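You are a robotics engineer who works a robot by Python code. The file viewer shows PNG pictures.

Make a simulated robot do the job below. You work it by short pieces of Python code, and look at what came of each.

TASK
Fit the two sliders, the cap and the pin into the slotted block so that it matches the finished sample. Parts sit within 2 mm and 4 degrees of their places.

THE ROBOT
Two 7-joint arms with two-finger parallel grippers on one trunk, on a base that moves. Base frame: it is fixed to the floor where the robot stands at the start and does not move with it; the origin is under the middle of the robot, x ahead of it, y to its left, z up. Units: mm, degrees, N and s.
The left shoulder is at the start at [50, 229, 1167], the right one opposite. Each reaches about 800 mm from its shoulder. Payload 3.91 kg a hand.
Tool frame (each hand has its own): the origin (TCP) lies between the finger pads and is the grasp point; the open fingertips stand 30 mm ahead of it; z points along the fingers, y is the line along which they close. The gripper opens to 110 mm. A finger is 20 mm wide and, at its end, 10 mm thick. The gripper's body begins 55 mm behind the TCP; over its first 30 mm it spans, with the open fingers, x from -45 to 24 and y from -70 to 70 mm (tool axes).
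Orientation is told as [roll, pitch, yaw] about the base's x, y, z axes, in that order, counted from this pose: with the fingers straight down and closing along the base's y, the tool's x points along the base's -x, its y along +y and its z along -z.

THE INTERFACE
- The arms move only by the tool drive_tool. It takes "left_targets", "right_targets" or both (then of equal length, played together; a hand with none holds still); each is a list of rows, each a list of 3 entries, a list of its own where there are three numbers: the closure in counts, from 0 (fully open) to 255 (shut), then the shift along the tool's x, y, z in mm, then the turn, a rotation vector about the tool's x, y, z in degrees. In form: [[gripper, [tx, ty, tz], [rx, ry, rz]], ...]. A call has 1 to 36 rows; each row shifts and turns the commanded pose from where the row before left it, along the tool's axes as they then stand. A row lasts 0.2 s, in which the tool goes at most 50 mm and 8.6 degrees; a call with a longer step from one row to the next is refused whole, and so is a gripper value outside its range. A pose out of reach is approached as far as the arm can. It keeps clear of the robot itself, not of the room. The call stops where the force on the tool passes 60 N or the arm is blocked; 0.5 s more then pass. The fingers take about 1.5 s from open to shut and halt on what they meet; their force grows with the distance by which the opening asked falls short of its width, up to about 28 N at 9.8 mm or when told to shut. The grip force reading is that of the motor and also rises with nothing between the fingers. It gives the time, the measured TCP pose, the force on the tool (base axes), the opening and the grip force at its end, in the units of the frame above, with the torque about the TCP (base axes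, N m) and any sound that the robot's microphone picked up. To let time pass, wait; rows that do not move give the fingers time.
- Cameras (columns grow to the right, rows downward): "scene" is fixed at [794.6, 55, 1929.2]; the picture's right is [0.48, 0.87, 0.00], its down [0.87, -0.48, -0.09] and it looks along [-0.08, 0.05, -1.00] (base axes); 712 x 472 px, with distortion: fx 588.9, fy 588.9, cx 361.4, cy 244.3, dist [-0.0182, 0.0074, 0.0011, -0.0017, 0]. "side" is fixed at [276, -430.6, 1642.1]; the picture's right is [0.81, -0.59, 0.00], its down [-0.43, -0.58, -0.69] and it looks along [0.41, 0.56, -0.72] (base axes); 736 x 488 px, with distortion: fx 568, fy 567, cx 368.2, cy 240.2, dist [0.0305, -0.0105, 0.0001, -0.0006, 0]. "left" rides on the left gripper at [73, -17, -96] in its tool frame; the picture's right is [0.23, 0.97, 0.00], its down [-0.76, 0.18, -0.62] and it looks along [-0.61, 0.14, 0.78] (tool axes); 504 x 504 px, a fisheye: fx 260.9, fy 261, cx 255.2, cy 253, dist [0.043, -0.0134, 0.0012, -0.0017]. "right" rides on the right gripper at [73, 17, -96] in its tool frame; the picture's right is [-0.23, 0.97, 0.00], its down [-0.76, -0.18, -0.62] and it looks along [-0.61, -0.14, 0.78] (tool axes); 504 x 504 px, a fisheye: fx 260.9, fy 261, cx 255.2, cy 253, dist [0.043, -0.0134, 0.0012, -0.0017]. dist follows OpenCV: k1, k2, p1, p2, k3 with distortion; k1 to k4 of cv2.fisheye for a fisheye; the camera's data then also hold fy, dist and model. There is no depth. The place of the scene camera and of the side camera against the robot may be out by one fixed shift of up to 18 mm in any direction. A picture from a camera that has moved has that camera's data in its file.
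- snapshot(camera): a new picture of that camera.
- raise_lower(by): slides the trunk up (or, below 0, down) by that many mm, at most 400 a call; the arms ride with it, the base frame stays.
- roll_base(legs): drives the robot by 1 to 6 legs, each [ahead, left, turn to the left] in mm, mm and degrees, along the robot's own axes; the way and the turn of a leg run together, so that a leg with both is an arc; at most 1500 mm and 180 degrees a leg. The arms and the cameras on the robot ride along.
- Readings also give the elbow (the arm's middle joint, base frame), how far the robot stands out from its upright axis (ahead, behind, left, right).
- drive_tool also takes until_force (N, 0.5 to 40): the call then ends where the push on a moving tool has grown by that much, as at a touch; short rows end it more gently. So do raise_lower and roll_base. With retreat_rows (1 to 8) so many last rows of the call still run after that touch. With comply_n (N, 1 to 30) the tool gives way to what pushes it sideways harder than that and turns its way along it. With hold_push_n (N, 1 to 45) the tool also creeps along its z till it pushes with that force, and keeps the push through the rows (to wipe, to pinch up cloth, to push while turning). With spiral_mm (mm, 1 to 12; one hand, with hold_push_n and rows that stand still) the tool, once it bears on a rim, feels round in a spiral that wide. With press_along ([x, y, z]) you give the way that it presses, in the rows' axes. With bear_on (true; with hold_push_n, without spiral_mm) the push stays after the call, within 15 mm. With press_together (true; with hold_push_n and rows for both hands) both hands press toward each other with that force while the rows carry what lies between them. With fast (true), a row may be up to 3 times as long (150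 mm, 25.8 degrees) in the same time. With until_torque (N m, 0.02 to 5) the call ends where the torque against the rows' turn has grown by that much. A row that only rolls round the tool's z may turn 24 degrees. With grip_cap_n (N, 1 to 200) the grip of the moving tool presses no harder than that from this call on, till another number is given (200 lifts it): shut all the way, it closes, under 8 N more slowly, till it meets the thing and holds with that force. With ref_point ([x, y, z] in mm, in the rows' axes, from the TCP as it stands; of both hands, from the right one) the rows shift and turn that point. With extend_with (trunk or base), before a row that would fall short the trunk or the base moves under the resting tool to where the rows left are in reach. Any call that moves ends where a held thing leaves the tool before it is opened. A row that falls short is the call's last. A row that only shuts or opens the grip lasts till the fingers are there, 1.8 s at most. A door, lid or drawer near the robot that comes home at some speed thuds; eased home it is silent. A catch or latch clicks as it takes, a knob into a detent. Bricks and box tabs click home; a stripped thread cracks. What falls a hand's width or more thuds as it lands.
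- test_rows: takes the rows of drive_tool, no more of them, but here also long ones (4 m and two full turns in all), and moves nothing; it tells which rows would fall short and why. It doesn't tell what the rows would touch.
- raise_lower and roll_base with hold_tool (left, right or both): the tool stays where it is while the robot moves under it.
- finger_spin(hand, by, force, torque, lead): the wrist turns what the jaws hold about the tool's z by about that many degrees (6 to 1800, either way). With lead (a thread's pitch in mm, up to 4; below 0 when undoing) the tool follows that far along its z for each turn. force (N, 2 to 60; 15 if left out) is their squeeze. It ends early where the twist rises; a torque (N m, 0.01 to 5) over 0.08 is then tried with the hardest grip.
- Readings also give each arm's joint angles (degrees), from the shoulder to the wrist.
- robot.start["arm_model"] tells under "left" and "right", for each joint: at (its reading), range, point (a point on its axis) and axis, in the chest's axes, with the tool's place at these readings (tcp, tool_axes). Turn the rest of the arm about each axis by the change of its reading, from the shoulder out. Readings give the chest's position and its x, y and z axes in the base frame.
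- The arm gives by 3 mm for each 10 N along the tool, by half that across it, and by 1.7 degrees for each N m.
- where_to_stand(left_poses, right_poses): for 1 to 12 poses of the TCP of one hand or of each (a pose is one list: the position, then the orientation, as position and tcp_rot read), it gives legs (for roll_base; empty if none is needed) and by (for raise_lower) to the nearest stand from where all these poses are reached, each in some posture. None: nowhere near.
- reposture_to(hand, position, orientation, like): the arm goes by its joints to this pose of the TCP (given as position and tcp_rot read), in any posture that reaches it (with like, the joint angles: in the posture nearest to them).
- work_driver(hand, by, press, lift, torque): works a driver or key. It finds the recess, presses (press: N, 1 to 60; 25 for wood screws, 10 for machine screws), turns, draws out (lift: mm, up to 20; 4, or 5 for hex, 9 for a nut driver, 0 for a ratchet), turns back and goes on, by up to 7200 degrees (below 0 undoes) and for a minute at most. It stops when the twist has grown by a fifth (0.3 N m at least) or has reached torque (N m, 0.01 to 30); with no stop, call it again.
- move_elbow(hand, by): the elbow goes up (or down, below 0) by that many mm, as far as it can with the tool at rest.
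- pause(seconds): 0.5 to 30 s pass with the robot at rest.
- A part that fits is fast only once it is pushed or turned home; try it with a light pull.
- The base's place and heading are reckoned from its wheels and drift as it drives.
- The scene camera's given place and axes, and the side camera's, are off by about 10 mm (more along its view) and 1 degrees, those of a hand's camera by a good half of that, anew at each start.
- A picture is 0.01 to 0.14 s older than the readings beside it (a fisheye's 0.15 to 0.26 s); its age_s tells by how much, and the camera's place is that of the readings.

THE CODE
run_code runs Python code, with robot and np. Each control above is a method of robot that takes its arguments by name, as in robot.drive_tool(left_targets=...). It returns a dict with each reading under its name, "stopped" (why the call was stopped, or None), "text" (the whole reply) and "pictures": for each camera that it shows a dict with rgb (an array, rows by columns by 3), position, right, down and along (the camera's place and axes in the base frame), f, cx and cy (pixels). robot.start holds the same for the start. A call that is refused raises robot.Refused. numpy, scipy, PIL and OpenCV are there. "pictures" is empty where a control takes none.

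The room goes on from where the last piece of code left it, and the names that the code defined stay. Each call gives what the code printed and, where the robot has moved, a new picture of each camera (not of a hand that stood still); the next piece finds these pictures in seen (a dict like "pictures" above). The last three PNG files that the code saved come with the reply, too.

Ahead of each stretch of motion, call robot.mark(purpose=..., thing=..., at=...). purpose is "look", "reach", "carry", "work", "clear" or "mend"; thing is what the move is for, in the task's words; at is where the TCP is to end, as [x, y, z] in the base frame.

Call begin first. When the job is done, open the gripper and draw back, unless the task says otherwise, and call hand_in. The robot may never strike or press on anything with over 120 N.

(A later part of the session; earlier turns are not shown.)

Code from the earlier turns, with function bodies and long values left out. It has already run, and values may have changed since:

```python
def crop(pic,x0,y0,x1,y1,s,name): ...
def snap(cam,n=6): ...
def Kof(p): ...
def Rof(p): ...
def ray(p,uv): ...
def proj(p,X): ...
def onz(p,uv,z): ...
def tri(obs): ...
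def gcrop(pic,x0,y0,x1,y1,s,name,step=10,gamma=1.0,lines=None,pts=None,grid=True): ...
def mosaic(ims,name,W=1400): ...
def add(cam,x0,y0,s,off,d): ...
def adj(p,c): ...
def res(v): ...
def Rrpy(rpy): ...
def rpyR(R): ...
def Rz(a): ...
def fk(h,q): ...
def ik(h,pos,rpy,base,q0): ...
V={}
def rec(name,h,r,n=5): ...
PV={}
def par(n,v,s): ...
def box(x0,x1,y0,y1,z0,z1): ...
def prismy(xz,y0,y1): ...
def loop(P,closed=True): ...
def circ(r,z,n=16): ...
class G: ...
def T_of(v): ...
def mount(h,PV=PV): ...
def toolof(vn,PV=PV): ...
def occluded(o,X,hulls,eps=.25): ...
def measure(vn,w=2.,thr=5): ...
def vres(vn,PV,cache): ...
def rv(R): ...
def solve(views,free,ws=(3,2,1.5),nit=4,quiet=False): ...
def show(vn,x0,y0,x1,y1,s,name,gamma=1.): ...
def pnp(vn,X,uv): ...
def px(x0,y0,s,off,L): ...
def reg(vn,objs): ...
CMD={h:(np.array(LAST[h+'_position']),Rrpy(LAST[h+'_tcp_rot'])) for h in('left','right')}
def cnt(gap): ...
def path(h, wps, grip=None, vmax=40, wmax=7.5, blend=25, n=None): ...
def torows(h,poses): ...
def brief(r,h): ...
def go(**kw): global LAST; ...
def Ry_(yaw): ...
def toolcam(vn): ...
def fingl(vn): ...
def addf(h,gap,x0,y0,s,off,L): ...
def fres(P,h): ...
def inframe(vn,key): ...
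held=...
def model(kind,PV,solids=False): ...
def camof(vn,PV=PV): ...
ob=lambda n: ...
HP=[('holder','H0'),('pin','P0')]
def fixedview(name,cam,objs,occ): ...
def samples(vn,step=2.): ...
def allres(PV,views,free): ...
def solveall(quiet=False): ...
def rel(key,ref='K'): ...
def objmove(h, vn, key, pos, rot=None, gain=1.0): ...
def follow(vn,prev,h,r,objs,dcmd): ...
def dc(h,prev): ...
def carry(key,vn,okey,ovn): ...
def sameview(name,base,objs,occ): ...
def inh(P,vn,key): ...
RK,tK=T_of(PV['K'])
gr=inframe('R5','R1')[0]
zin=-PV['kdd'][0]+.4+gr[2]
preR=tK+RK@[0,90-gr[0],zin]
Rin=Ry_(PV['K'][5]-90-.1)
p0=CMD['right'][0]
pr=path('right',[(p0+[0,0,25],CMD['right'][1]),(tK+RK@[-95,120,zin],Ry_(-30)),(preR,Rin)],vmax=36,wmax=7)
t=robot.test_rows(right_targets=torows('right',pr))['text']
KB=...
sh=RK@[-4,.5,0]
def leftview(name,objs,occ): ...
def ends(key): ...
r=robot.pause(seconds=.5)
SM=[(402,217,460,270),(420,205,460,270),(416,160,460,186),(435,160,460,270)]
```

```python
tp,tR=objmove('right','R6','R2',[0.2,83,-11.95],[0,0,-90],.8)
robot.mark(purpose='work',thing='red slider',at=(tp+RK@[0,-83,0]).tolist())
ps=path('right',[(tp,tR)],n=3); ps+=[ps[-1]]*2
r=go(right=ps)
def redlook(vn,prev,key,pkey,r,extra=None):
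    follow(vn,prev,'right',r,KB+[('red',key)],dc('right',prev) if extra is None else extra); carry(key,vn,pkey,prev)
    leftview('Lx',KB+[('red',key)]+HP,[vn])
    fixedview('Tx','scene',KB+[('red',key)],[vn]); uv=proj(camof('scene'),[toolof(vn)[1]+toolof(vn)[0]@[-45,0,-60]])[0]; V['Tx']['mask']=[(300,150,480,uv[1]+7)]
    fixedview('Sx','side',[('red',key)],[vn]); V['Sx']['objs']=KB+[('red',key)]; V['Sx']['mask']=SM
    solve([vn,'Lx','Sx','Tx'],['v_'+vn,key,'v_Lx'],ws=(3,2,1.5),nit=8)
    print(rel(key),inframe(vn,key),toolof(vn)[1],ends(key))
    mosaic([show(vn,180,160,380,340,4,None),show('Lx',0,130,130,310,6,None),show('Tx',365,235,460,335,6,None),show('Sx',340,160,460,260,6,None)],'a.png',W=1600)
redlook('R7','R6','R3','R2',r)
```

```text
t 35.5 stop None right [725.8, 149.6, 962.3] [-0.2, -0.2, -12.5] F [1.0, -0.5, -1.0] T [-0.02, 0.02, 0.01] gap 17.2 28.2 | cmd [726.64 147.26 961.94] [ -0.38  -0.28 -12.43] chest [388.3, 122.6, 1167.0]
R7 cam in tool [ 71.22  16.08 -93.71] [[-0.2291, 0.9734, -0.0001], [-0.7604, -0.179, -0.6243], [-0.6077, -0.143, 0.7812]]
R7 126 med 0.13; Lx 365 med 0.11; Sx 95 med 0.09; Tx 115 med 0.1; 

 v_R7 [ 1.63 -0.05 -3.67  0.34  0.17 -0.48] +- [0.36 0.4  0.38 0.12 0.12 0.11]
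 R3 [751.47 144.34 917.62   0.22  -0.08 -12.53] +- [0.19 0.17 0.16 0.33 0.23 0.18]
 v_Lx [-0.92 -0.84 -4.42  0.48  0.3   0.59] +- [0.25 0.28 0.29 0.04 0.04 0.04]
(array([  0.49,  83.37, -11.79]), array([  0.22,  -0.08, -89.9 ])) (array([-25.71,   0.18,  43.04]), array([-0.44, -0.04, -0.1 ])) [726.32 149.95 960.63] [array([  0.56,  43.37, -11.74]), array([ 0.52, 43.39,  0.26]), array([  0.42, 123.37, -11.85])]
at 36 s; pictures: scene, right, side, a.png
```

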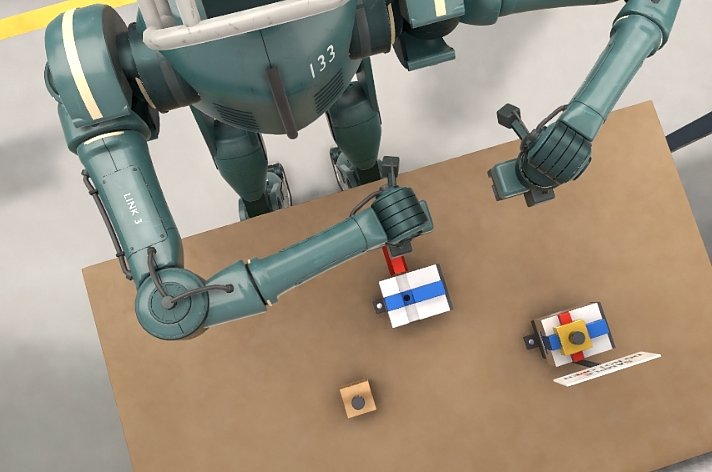

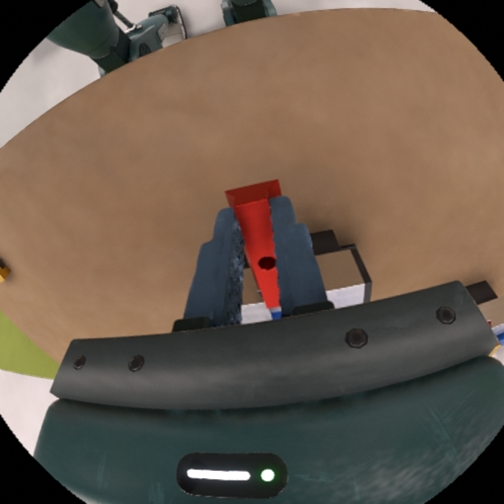

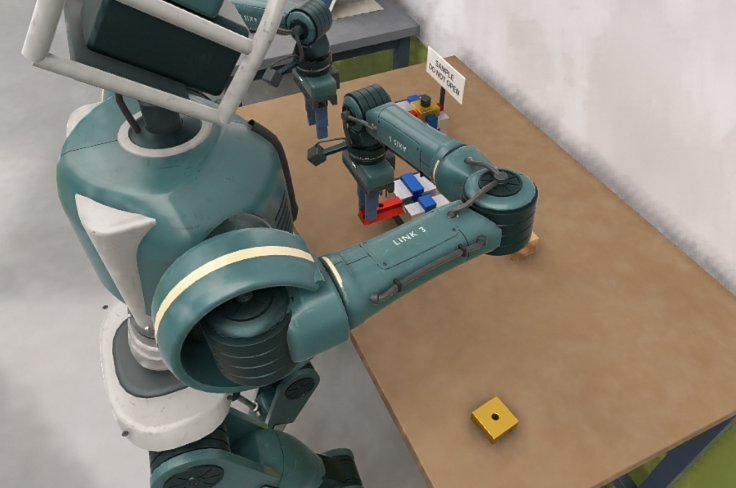

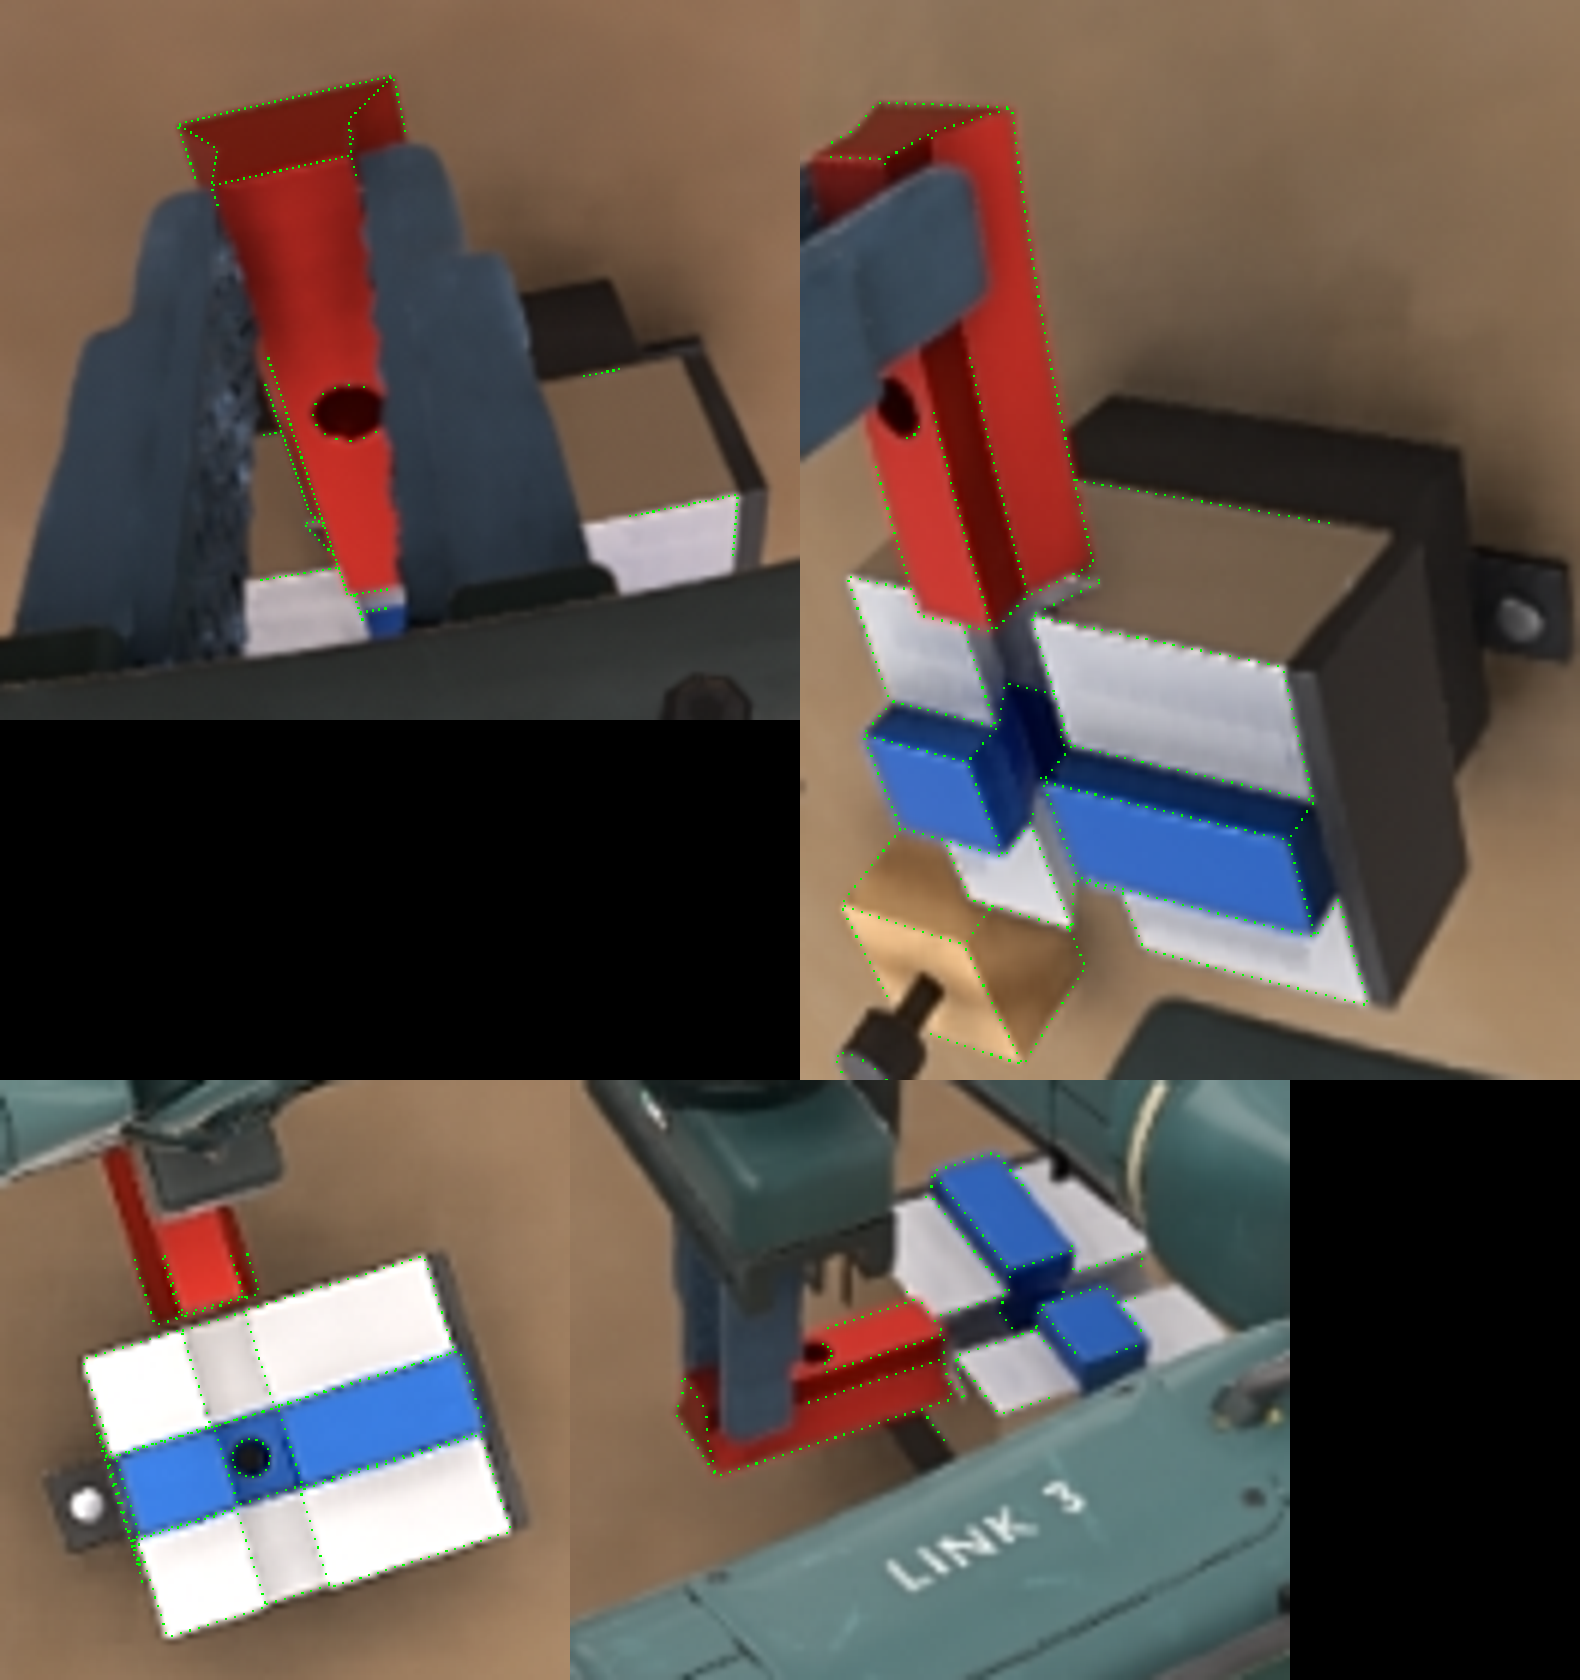

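```python
p0,Rc=CMD['right']
xs=[1,2,3,4,5,6.5,9,12.5,16.5,20.5,24.5,28,30,31.5,33,35,38,42,46,50,53,55,56.5,58,59.5,61.5,64.5,68.5,72.5,76,79,81,81,81]
ps=[(p0+RK@[-.5,-x,-.1],Rc,255) for x in xs]
r=go(right=ps,until_force=6)
s=-(RK.T@(np.array(r['right_position'])-V['R7']['tcp']))[1]; print(s,RK.T@r['right_contact_force'])
if r['stopped']: CMD['right']=(p0+RK@[-.5,-s,-.1],Rc)
SM=[(402,217,460,270),(420,205,460,270),(380,160,460,188),(430,160,460,270)]
redlook('R8','R7','R4','R3',r)
```

```text
t 37.5 stop stopped in row 7 (right hand): the force on the tool changed by as much as was asked; the commanded pose now lies on the row's line, as far along as the tool got right [731.1, 148.3, 959.9] [-0.2, -0.3, -12.5] F [0.2, -1.0, 0.0] T [-0.01, -0.05, 0.0] gap 17.2 27.7 | cmd [731.1 148.3 959.9] [ -0.38  -0.28 -12.43] chest [388.3, 122.5, 1167.0]
5.456021716856257 [-0.93 -0.41  0.  ]
R8 cam in tool [ 72.99  16.97 -95.84] [[-0.2296, 0.9733, 0.0003], [-0.7622, -0.1796, -0.6219], [-0.6052, -0.143, 0.7831]]
R8 122 med 0.1; Lx 355 med 0.11; Sx 67 med 0.06; Tx 104 med 0.1; 

 v_R8 [ 2.32 -1.77 -3.15  0.29  0.02 -0.4 ] +- [0.35 0.4  0.37 0.12 0.12 0.11]
 R4 [756.07 142.6  917.86   0.35  -0.38 -12.47] +- [0.2  0.16 0.15 0.36 0.24 0.19]
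 v_Lx [-0.95 -0.82 -4.49  0.48  0.29  0.58] +- [0.24 0.28 0.29 0.04 0.04 0.04]
(array([ -0.2 ,  78.51, -11.56]), array([  0.35,  -0.38, -89.83])) (array([-25.64,   0.32,  43.17]), array([-0.57,  0.17, -0.12])) [730.76 148.26 960.86] [array([ -0.08,  38.51, -11.3 ]), array([-0.15, 38.59,  0.7 ]), array([ -0.32, 118.51, -11.82])]
at 37 s; pictures: scene, right, side, a.png
```

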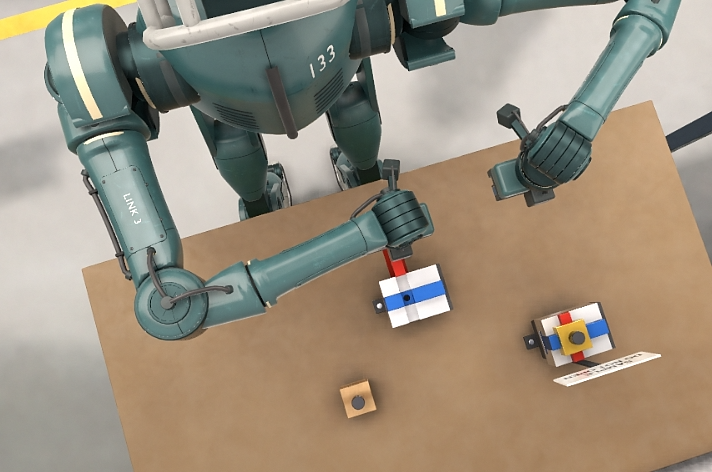

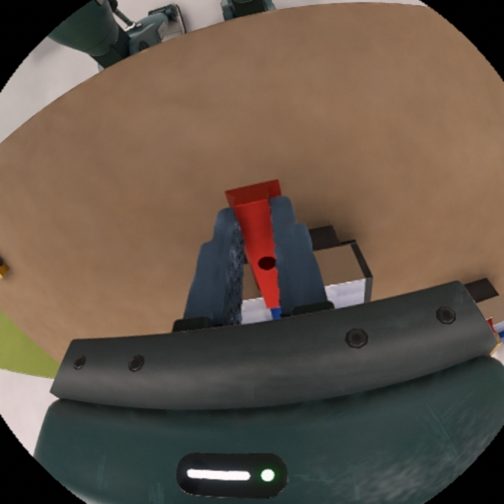

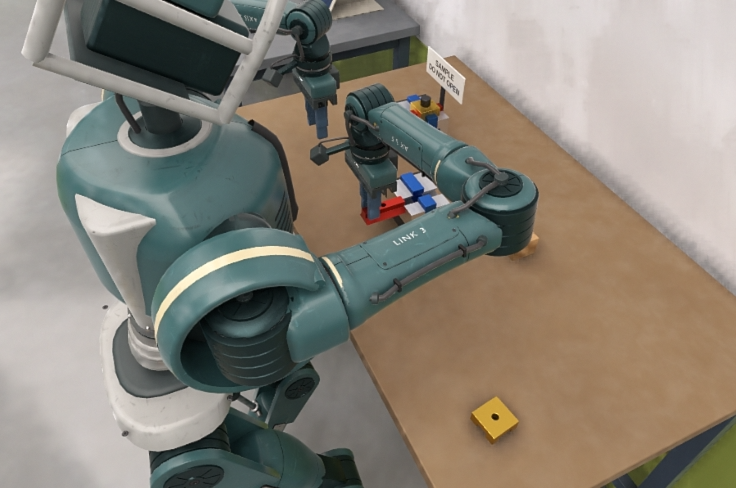

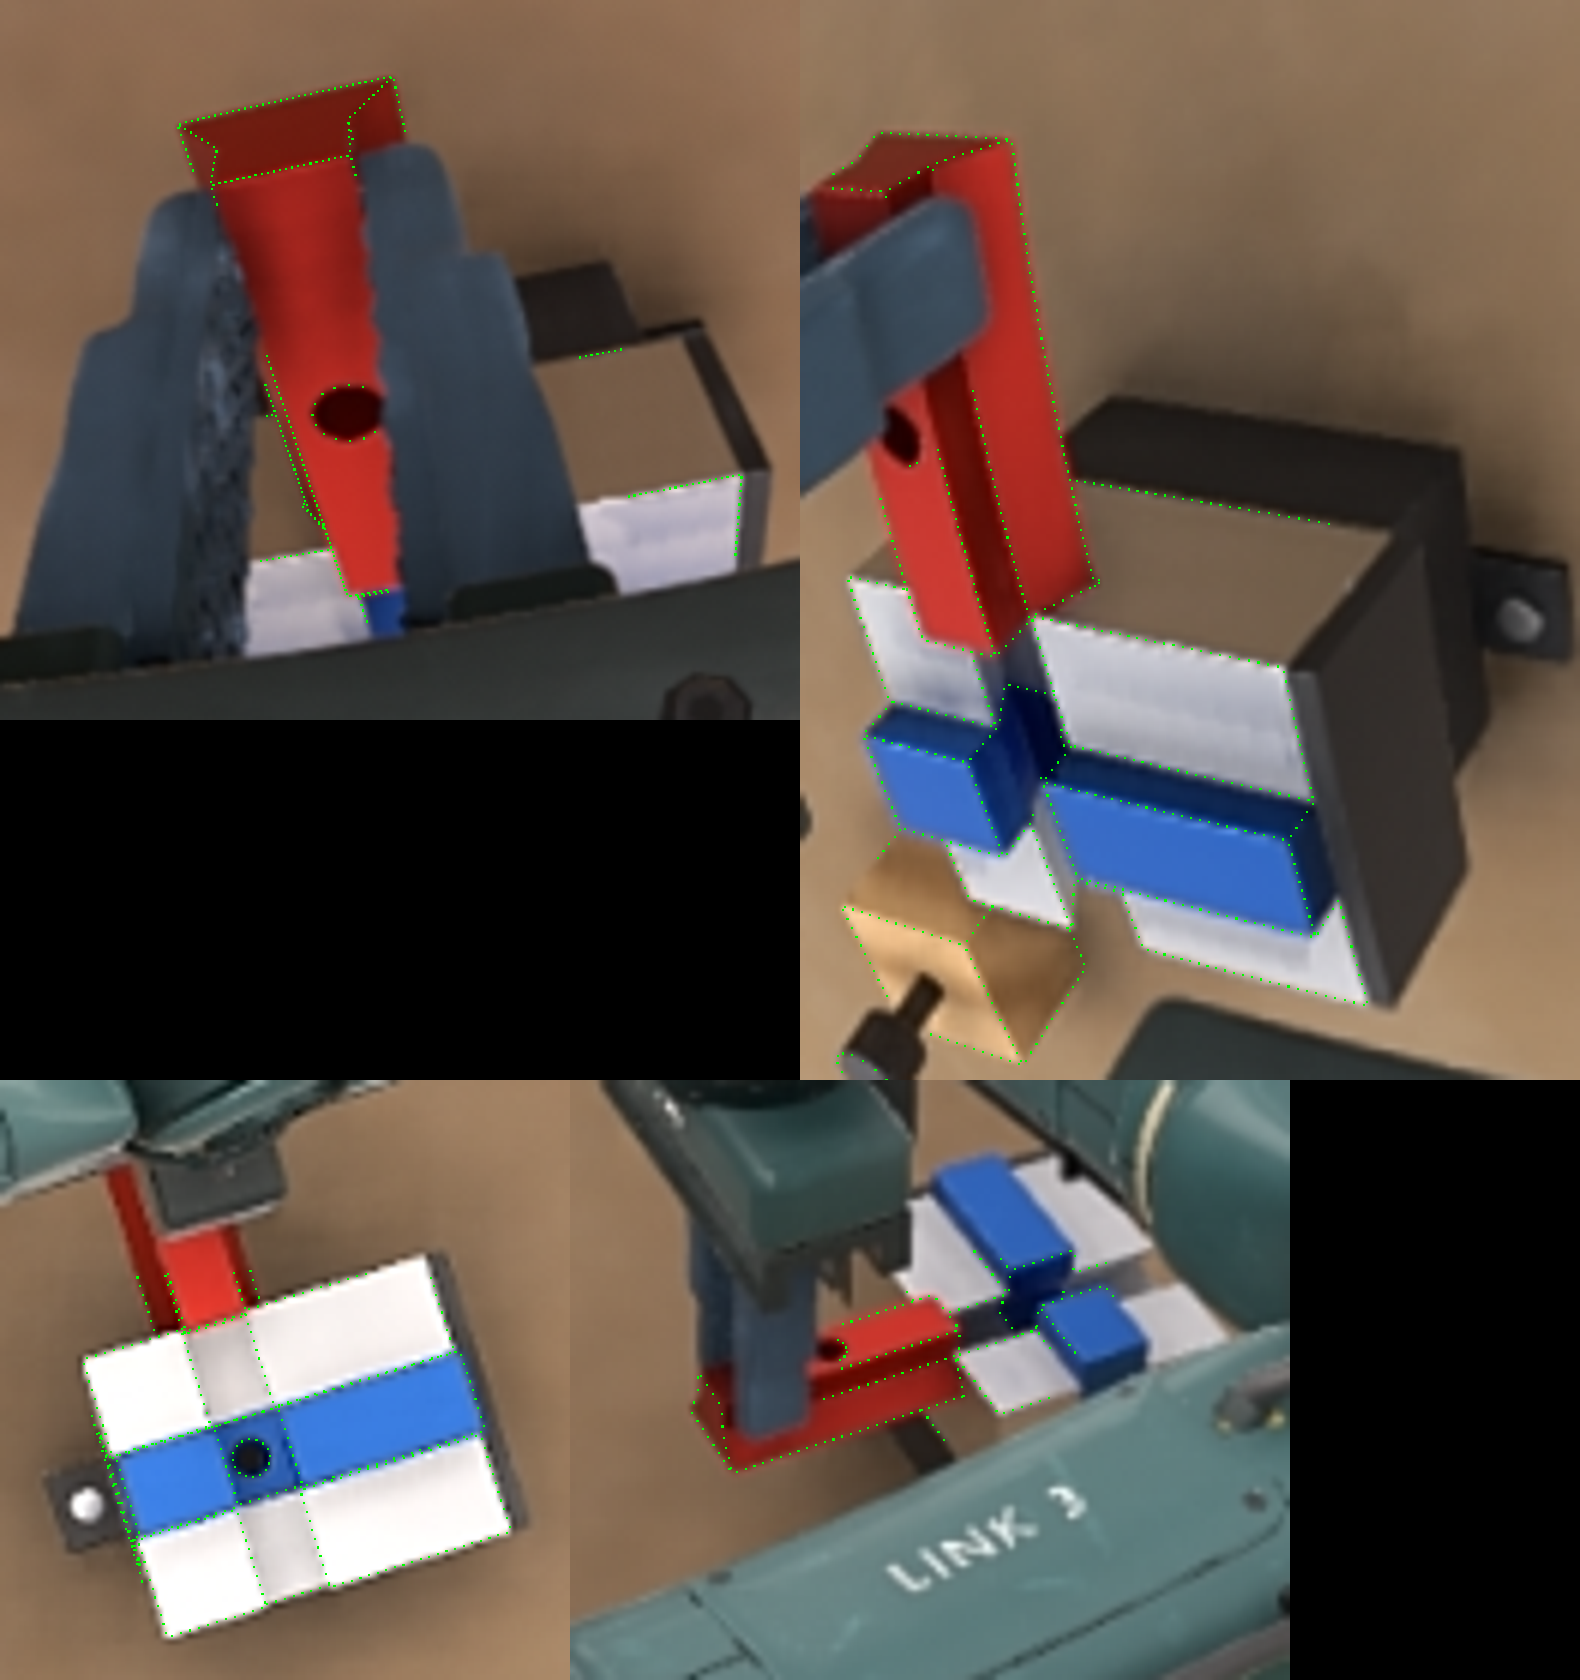

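```python
p1=CMD['right'][0]
xs=[.7,1.7,3,5,8,12,16,20,23,25,26.5,28,30,33,37,41,45,48,50,51.5,53,54.5,56.5,59.5,63.5,67.5,71,74,76,76,76]
ps=[(p1+RK@[0,-x,.3],Rc,255) for x in xs]
r=go(right=ps,until_force=8)
s=-(RK.T@(np.array(r['right_position'])-V['R8']['tcp']))[1]; print(s,RK.T@r['right_contact_force'])
if r['stopped']: CMD['right']=(p1+RK@[0,-s,.3],Rc)
redlook('R9','R8','R5','R4',r)
```

```text
t 43.8 stop None right [804.0, 130.8, 961.5] [-0.4, 0.0, -12.4] F [-0.6, 2.4, 0.2] T [0.06, 0.0, -0.04] gap 17.2 27.9 | cmd [806.01 128.95 962.14] [ -0.38  -0.28 -12.43] chest [388.2, 122.7, 1167.0]
74.96253680203023 [2.21 1.11 0.2 ]
R9 cam in tool [ 71.23  18.29 -93.63] [[-0.2299, 0.9732, 0.001], [-0.76, -0.1789, -0.6248], [-0.6079, -0.1444, 0.7808]]
R9 354 med 0.12; Lx 177 med 0.13; Sx 28 med 0.1; Tx 17 med 0.09; 

 v_R9 [ 0.84 -1.24 -2.7   0.34  0.07 -0.36] +- [0.18 0.34 0.16 0.11 0.07 0.07]
 R5 [829.69 126.6  917.69   0.72  -0.19 -12.24] +- [0.21 0.32 0.3  0.86 0.25 0.21]
 v_Lx [-0.74 -1.07 -4.63  0.51  0.29  0.57] +- [0.28 0.32 0.31 0.04 0.05 0.04]
(array([  0.29,   3.17, -11.72]), array([  0.72,  -0.19, -89.61])) (array([-25.72,   0.56,  43.27]), array([-1.2 ,  0.14, -0.22])) [804.42 132.1  960.88] [array([  0.57, -36.83, -11.59]), array([  0.41, -36.79,   0.41]), array([  0.02,  43.17, -11.86])]
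at 44 s; pictures: scene, right, side, a.png
```

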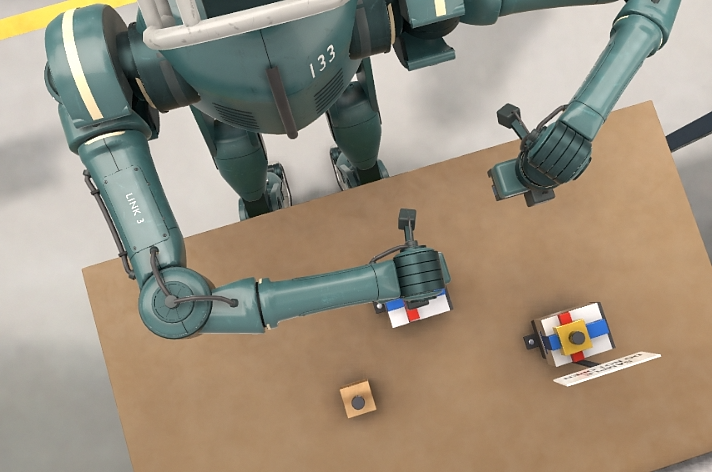

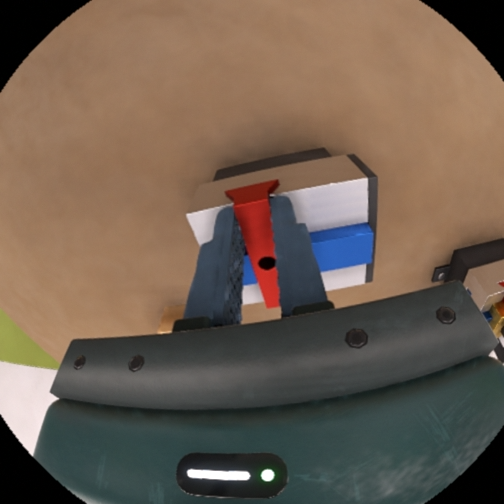

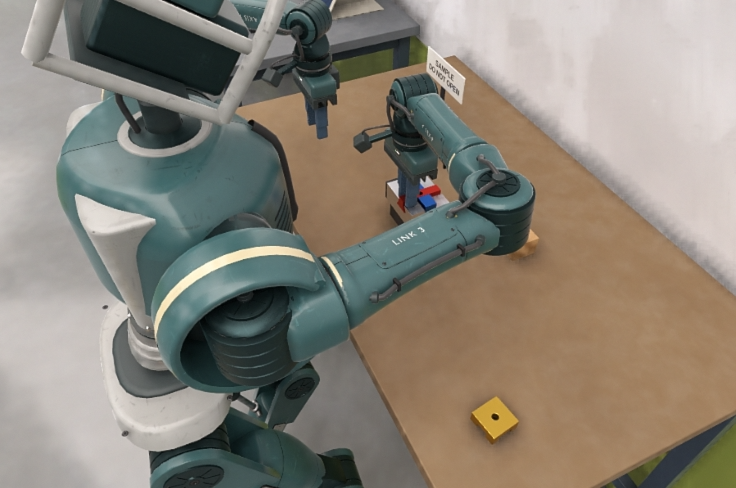

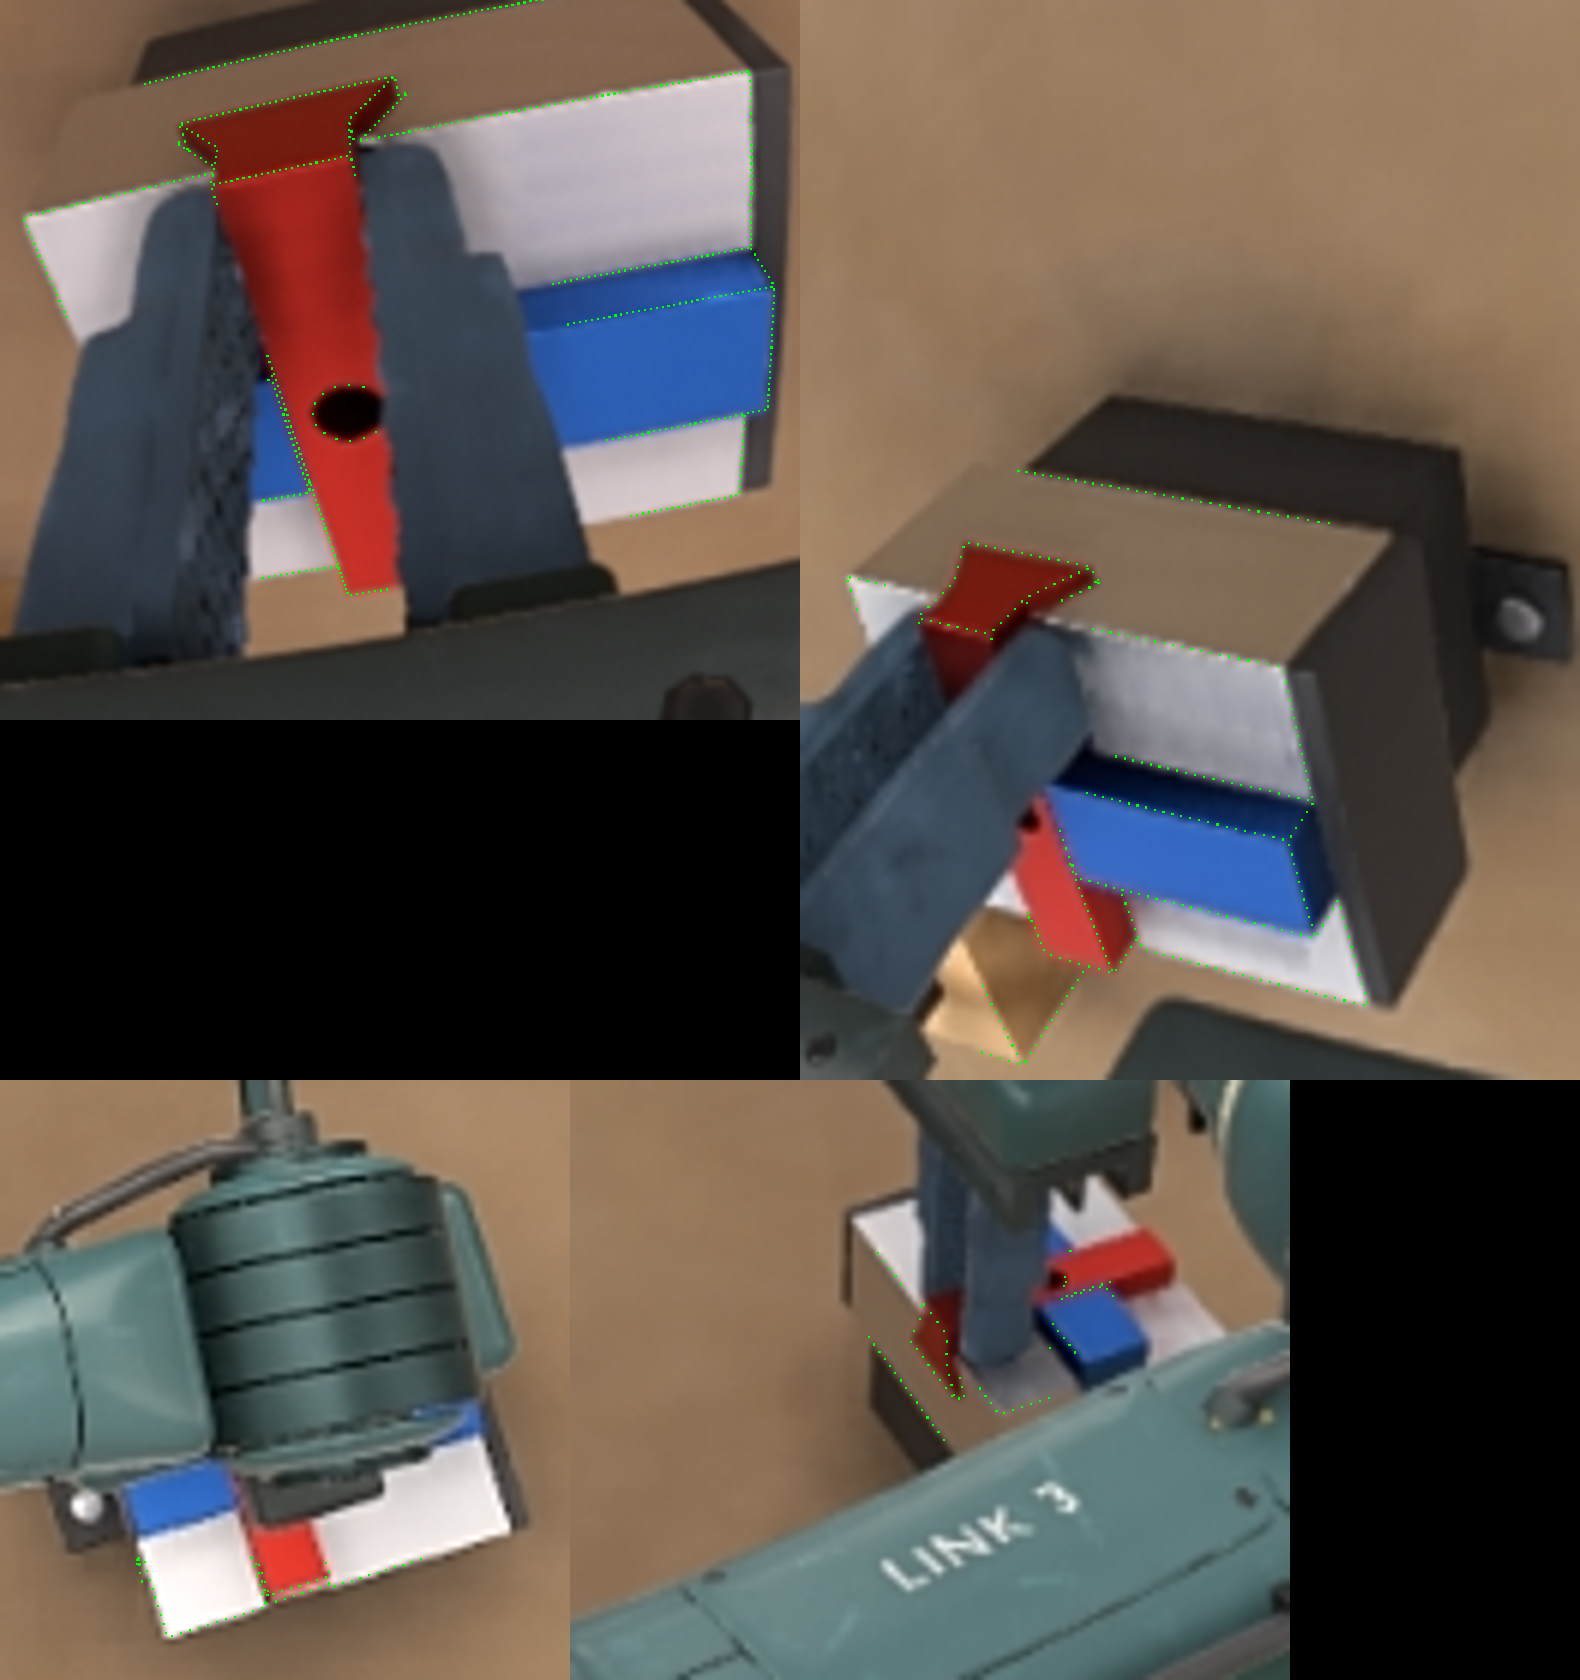

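```python
p2=CMD['right'][0]
r=go(right=[(p2+RK@[.3,-x,0],Rc,255) for x in(1.5,2.6,3.1,3.1,3.1)],until_force=8)
redlook('R10','R9','R6','R5',r)
solve(['R10'],['v_R10','R6'],ws=(1.5,),nit=8,quiet=True); print(rel('R6'))
```

```text
t 45.0 stop None right [807.9, 130.9, 960.4] [-0.5, 0.0, -12.4] F [-0.3, 0.4, -0.7] T [0.02, 0.02, -0.03] gap 17.2 28.1 | cmd [809.1  128.57 962.14] [ -0.38  -0.28 -12.43] chest [388.3, 122.5, 1167.0]
R10 cam in tool [ 70.97  16.94 -95.75] [[-0.2291, 0.9734, 0.0015], [-0.7599, -0.1779, -0.6253], [-0.6084, -0.1444, 0.7804]]
R10 329 med 0.12; Lx 166 med 0.13; Sx 23 med 0.1; Tx 17 med 0.08; 

 v_R10 [ 0.63 -0.57 -3.77  0.35  0.08 -0.39] +- [0.18 0.34 0.16 0.11 0.07 0.07]
 R6 [833.07 126.17 917.94   0.95   0.04 -12.25] +- [0.47 0.47 0.45 1.32 0.41 0.23]
 v_Lx [-0.7  -1.17 -4.58  0.51  0.3   0.57] +- [0.28 0.32 0.31 0.04 0.05 0.04]
(array([  0.61,  -0.22, -11.48]), array([  0.95,   0.04, -89.62])) (array([-25.56,   0.61,  42.9 ]), array([-1.54, -0.09, -0.2 ])) [808.09 131.48 960.86] [array([  0.87, -40.22, -11.51]), array([  0.67, -40.23,   0.49]), array([  0.34,  39.77, -11.45])]
(array([  0.72,  -0.11, -11.35]), array([  1.25,   0.08, -89.56]))
at 45 s; pictures: scene, right, side, a.png
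```

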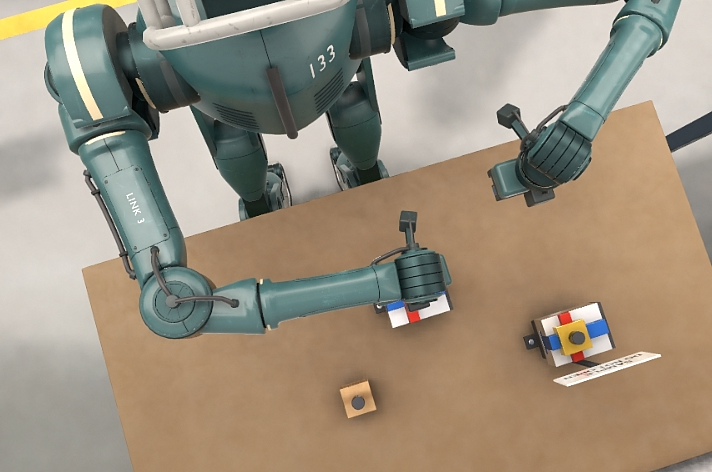

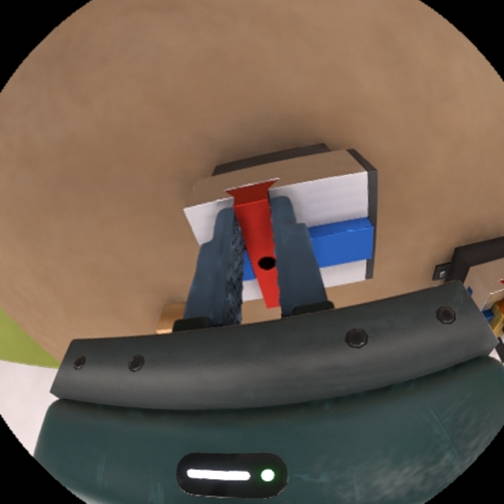

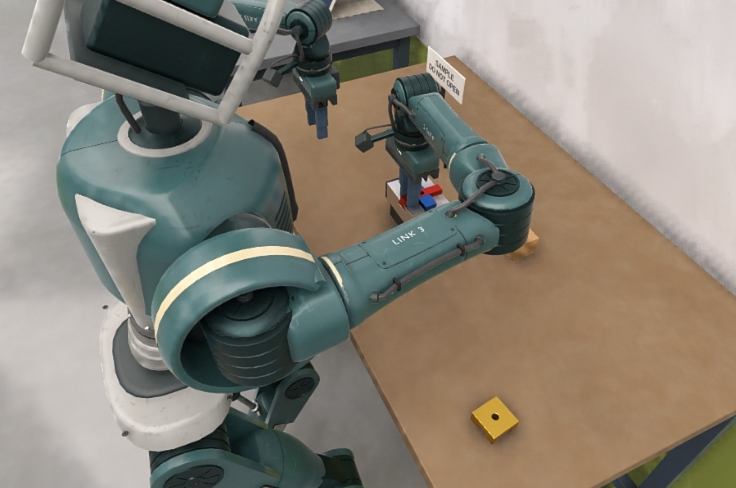

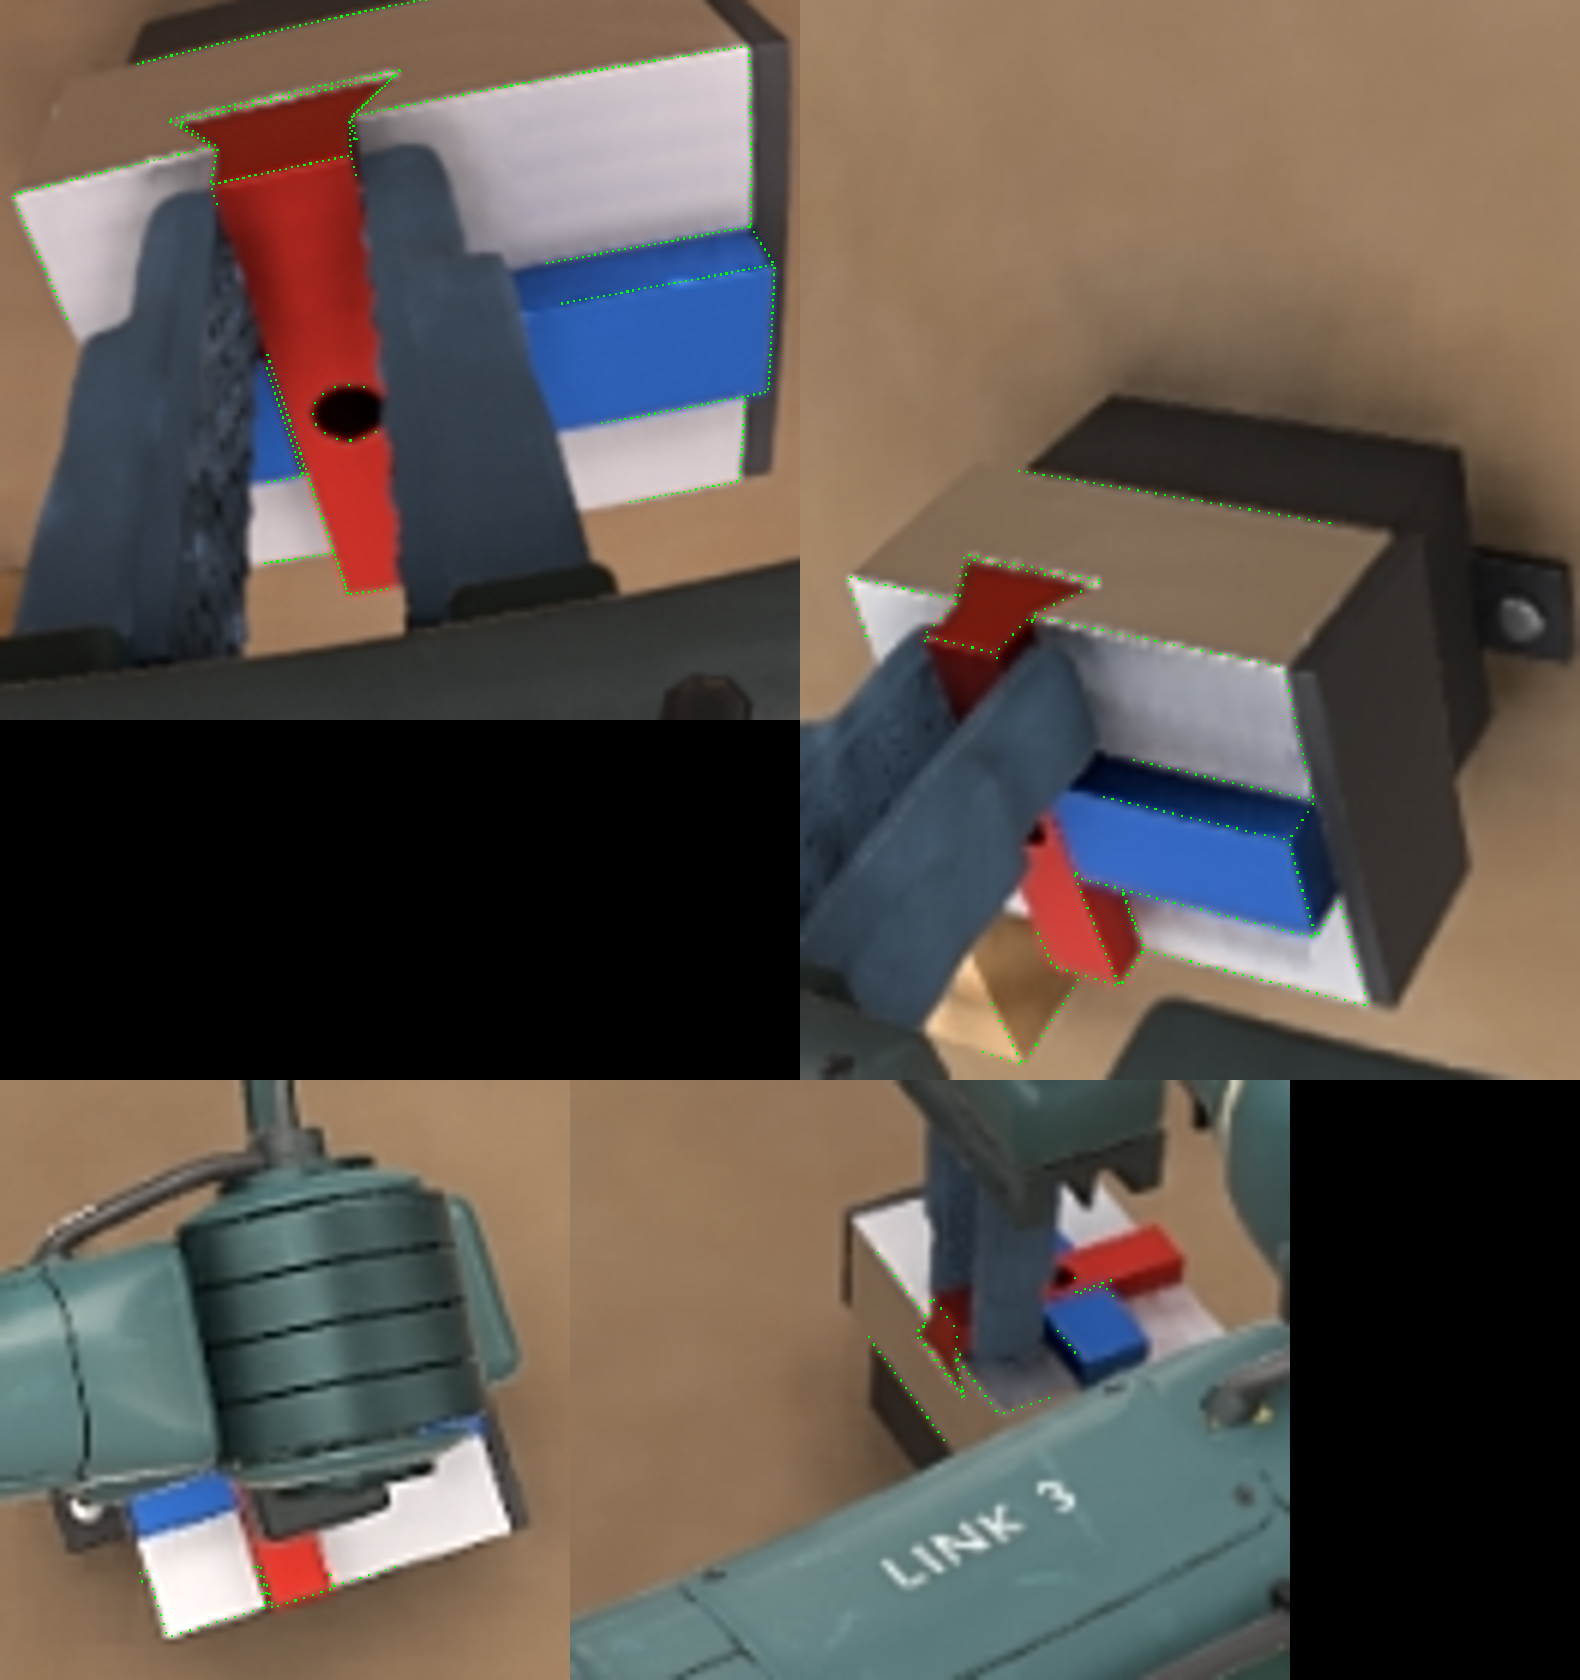

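```python
pR=CMD['right'][0]; g=cnt(34)
robot.mark(purpose='clear',thing='red slider',at=(pR+[0,0,24]).tolist())
r=go(right=[(pR,Rc,g),(pR+[0,0,8]+RK@[0,.5,0],Rc,g),(pR+[0,0,24]+RK@[0,2,0],Rc,g)])
RC,tC=T_of(PV['C0']); gC=tC+[0,0,41.7]; yC=Ry_(PV['C0'][5]-90)
pr=path('right',[(pR+[-35,-50,35],Rc),(gC+[0,0,60],yC),(gC+[0,0,30],yC)],grip=cnt(70)); pr+=[pr[-1]]*2
t=robot.test_rows(right_targets=torows('right',pr))['text']; print(len(pr),t)
if 'every row' in t:
    robot.mark(purpose='reach',thing='cap',at=gC.tolist())
    r=go(right=pr)
    rec('R11','right',r); reg('R11',[('cap','C0')]); V['R11']['cmd']=CMD['right']
    par('RF',[*(tK+[0,0,-12]),0,0,PV['K'][5]-90],[3,3,.2,.3,.3,1]); KBR=KB+[('red','RF')]
    leftview('L11',KBR+HP,[]); fixedview('T11','scene',KBR,[]); fixedview('S11','side',KBR,[])
    solve(['L11','T11','S11'],['v_L11','RF','BF'],ws=(2,1.5),nit=8); print(rel('RF'),rel('BF'))
    solve(['R11'],['v_R11'],ws=(4,3,2,1.5),nit=6); print(inframe('R11','C0'),toolof('R11')[1])
    mosaic([show('R11',190,130,330,250,7,None),show('T11',365,255,460,335,7,None),show('L11',0,190,130,310,5,None)],'a.png')
```

```text
t 46.3 stop None right [806.7, 129.7, 985.3] [-0.5, 0.0, -12.4] F [0.0, 0.4, 0.2] T [-0.02, -0.01, 0.04] gap 33.8 0.0 | cmd [807.15 129.   986.14] [ -0.38  -0.28 -12.43] chest [388.3, 122.6, 1167.0]
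16 every row is in reach
t 49.6 stop None right [648.5, -247.0, 919.2] [-0.1, 0.2, -4.2] F [-0.3, 0.4, -0.4] T [0.0, -0.02, 0.0] gap 70.8 0.1 | cmd [ 650.39 -249.68  921.41] [ 0.    0.   -4.17] chest [388.3, 122.6, 1166.8]
R11 cam in tool [ 71.82  16.14 -95.28] [[-0.2263, 0.9741, -0.0015], [-0.7605, -0.1776, -0.6246], [-0.6086, -0.1402, 0.781]]
L11 273 med 0.1; T11 86 med 0.07; S11 114 med 0.08; 

 v_L11 [-0.75 -0.84 -4.46  0.48  0.29  0.57] +- [0.26 0.3  0.31 0.04 0.04 0.04]
 RF [833.13 125.46 917.66   0.02   0.03 -12.41] +- [0.24 0.22 0.14 0.29 0.23 0.34]
 BF [832.62 125.58 897.48  -0.18  -0.1   77.47] +- [0.3  0.32 0.05 0.28 0.21 0.34]
(array([ -0.07,  -0.44, -11.76]), array([  0.01,   0.03, -89.77])) (array([ -0.06,   0.08, -31.93]), array([-0.18, -0.1 ,  0.11]))
R11 185 med 0.15; 

 v_R11 [ 1.72 -0.97 -3.55  0.27  0.21 -0.45] +- [0.31 0.38 0.34 0.13 0.13 0.11]
(array([ 2.21,  1.92, 69.57]), array([ -0.09,   0.23, -89.97])) [ 648.64 -247.34  919.28]
at 50 s; pictures: scene, right, side, a.png
```

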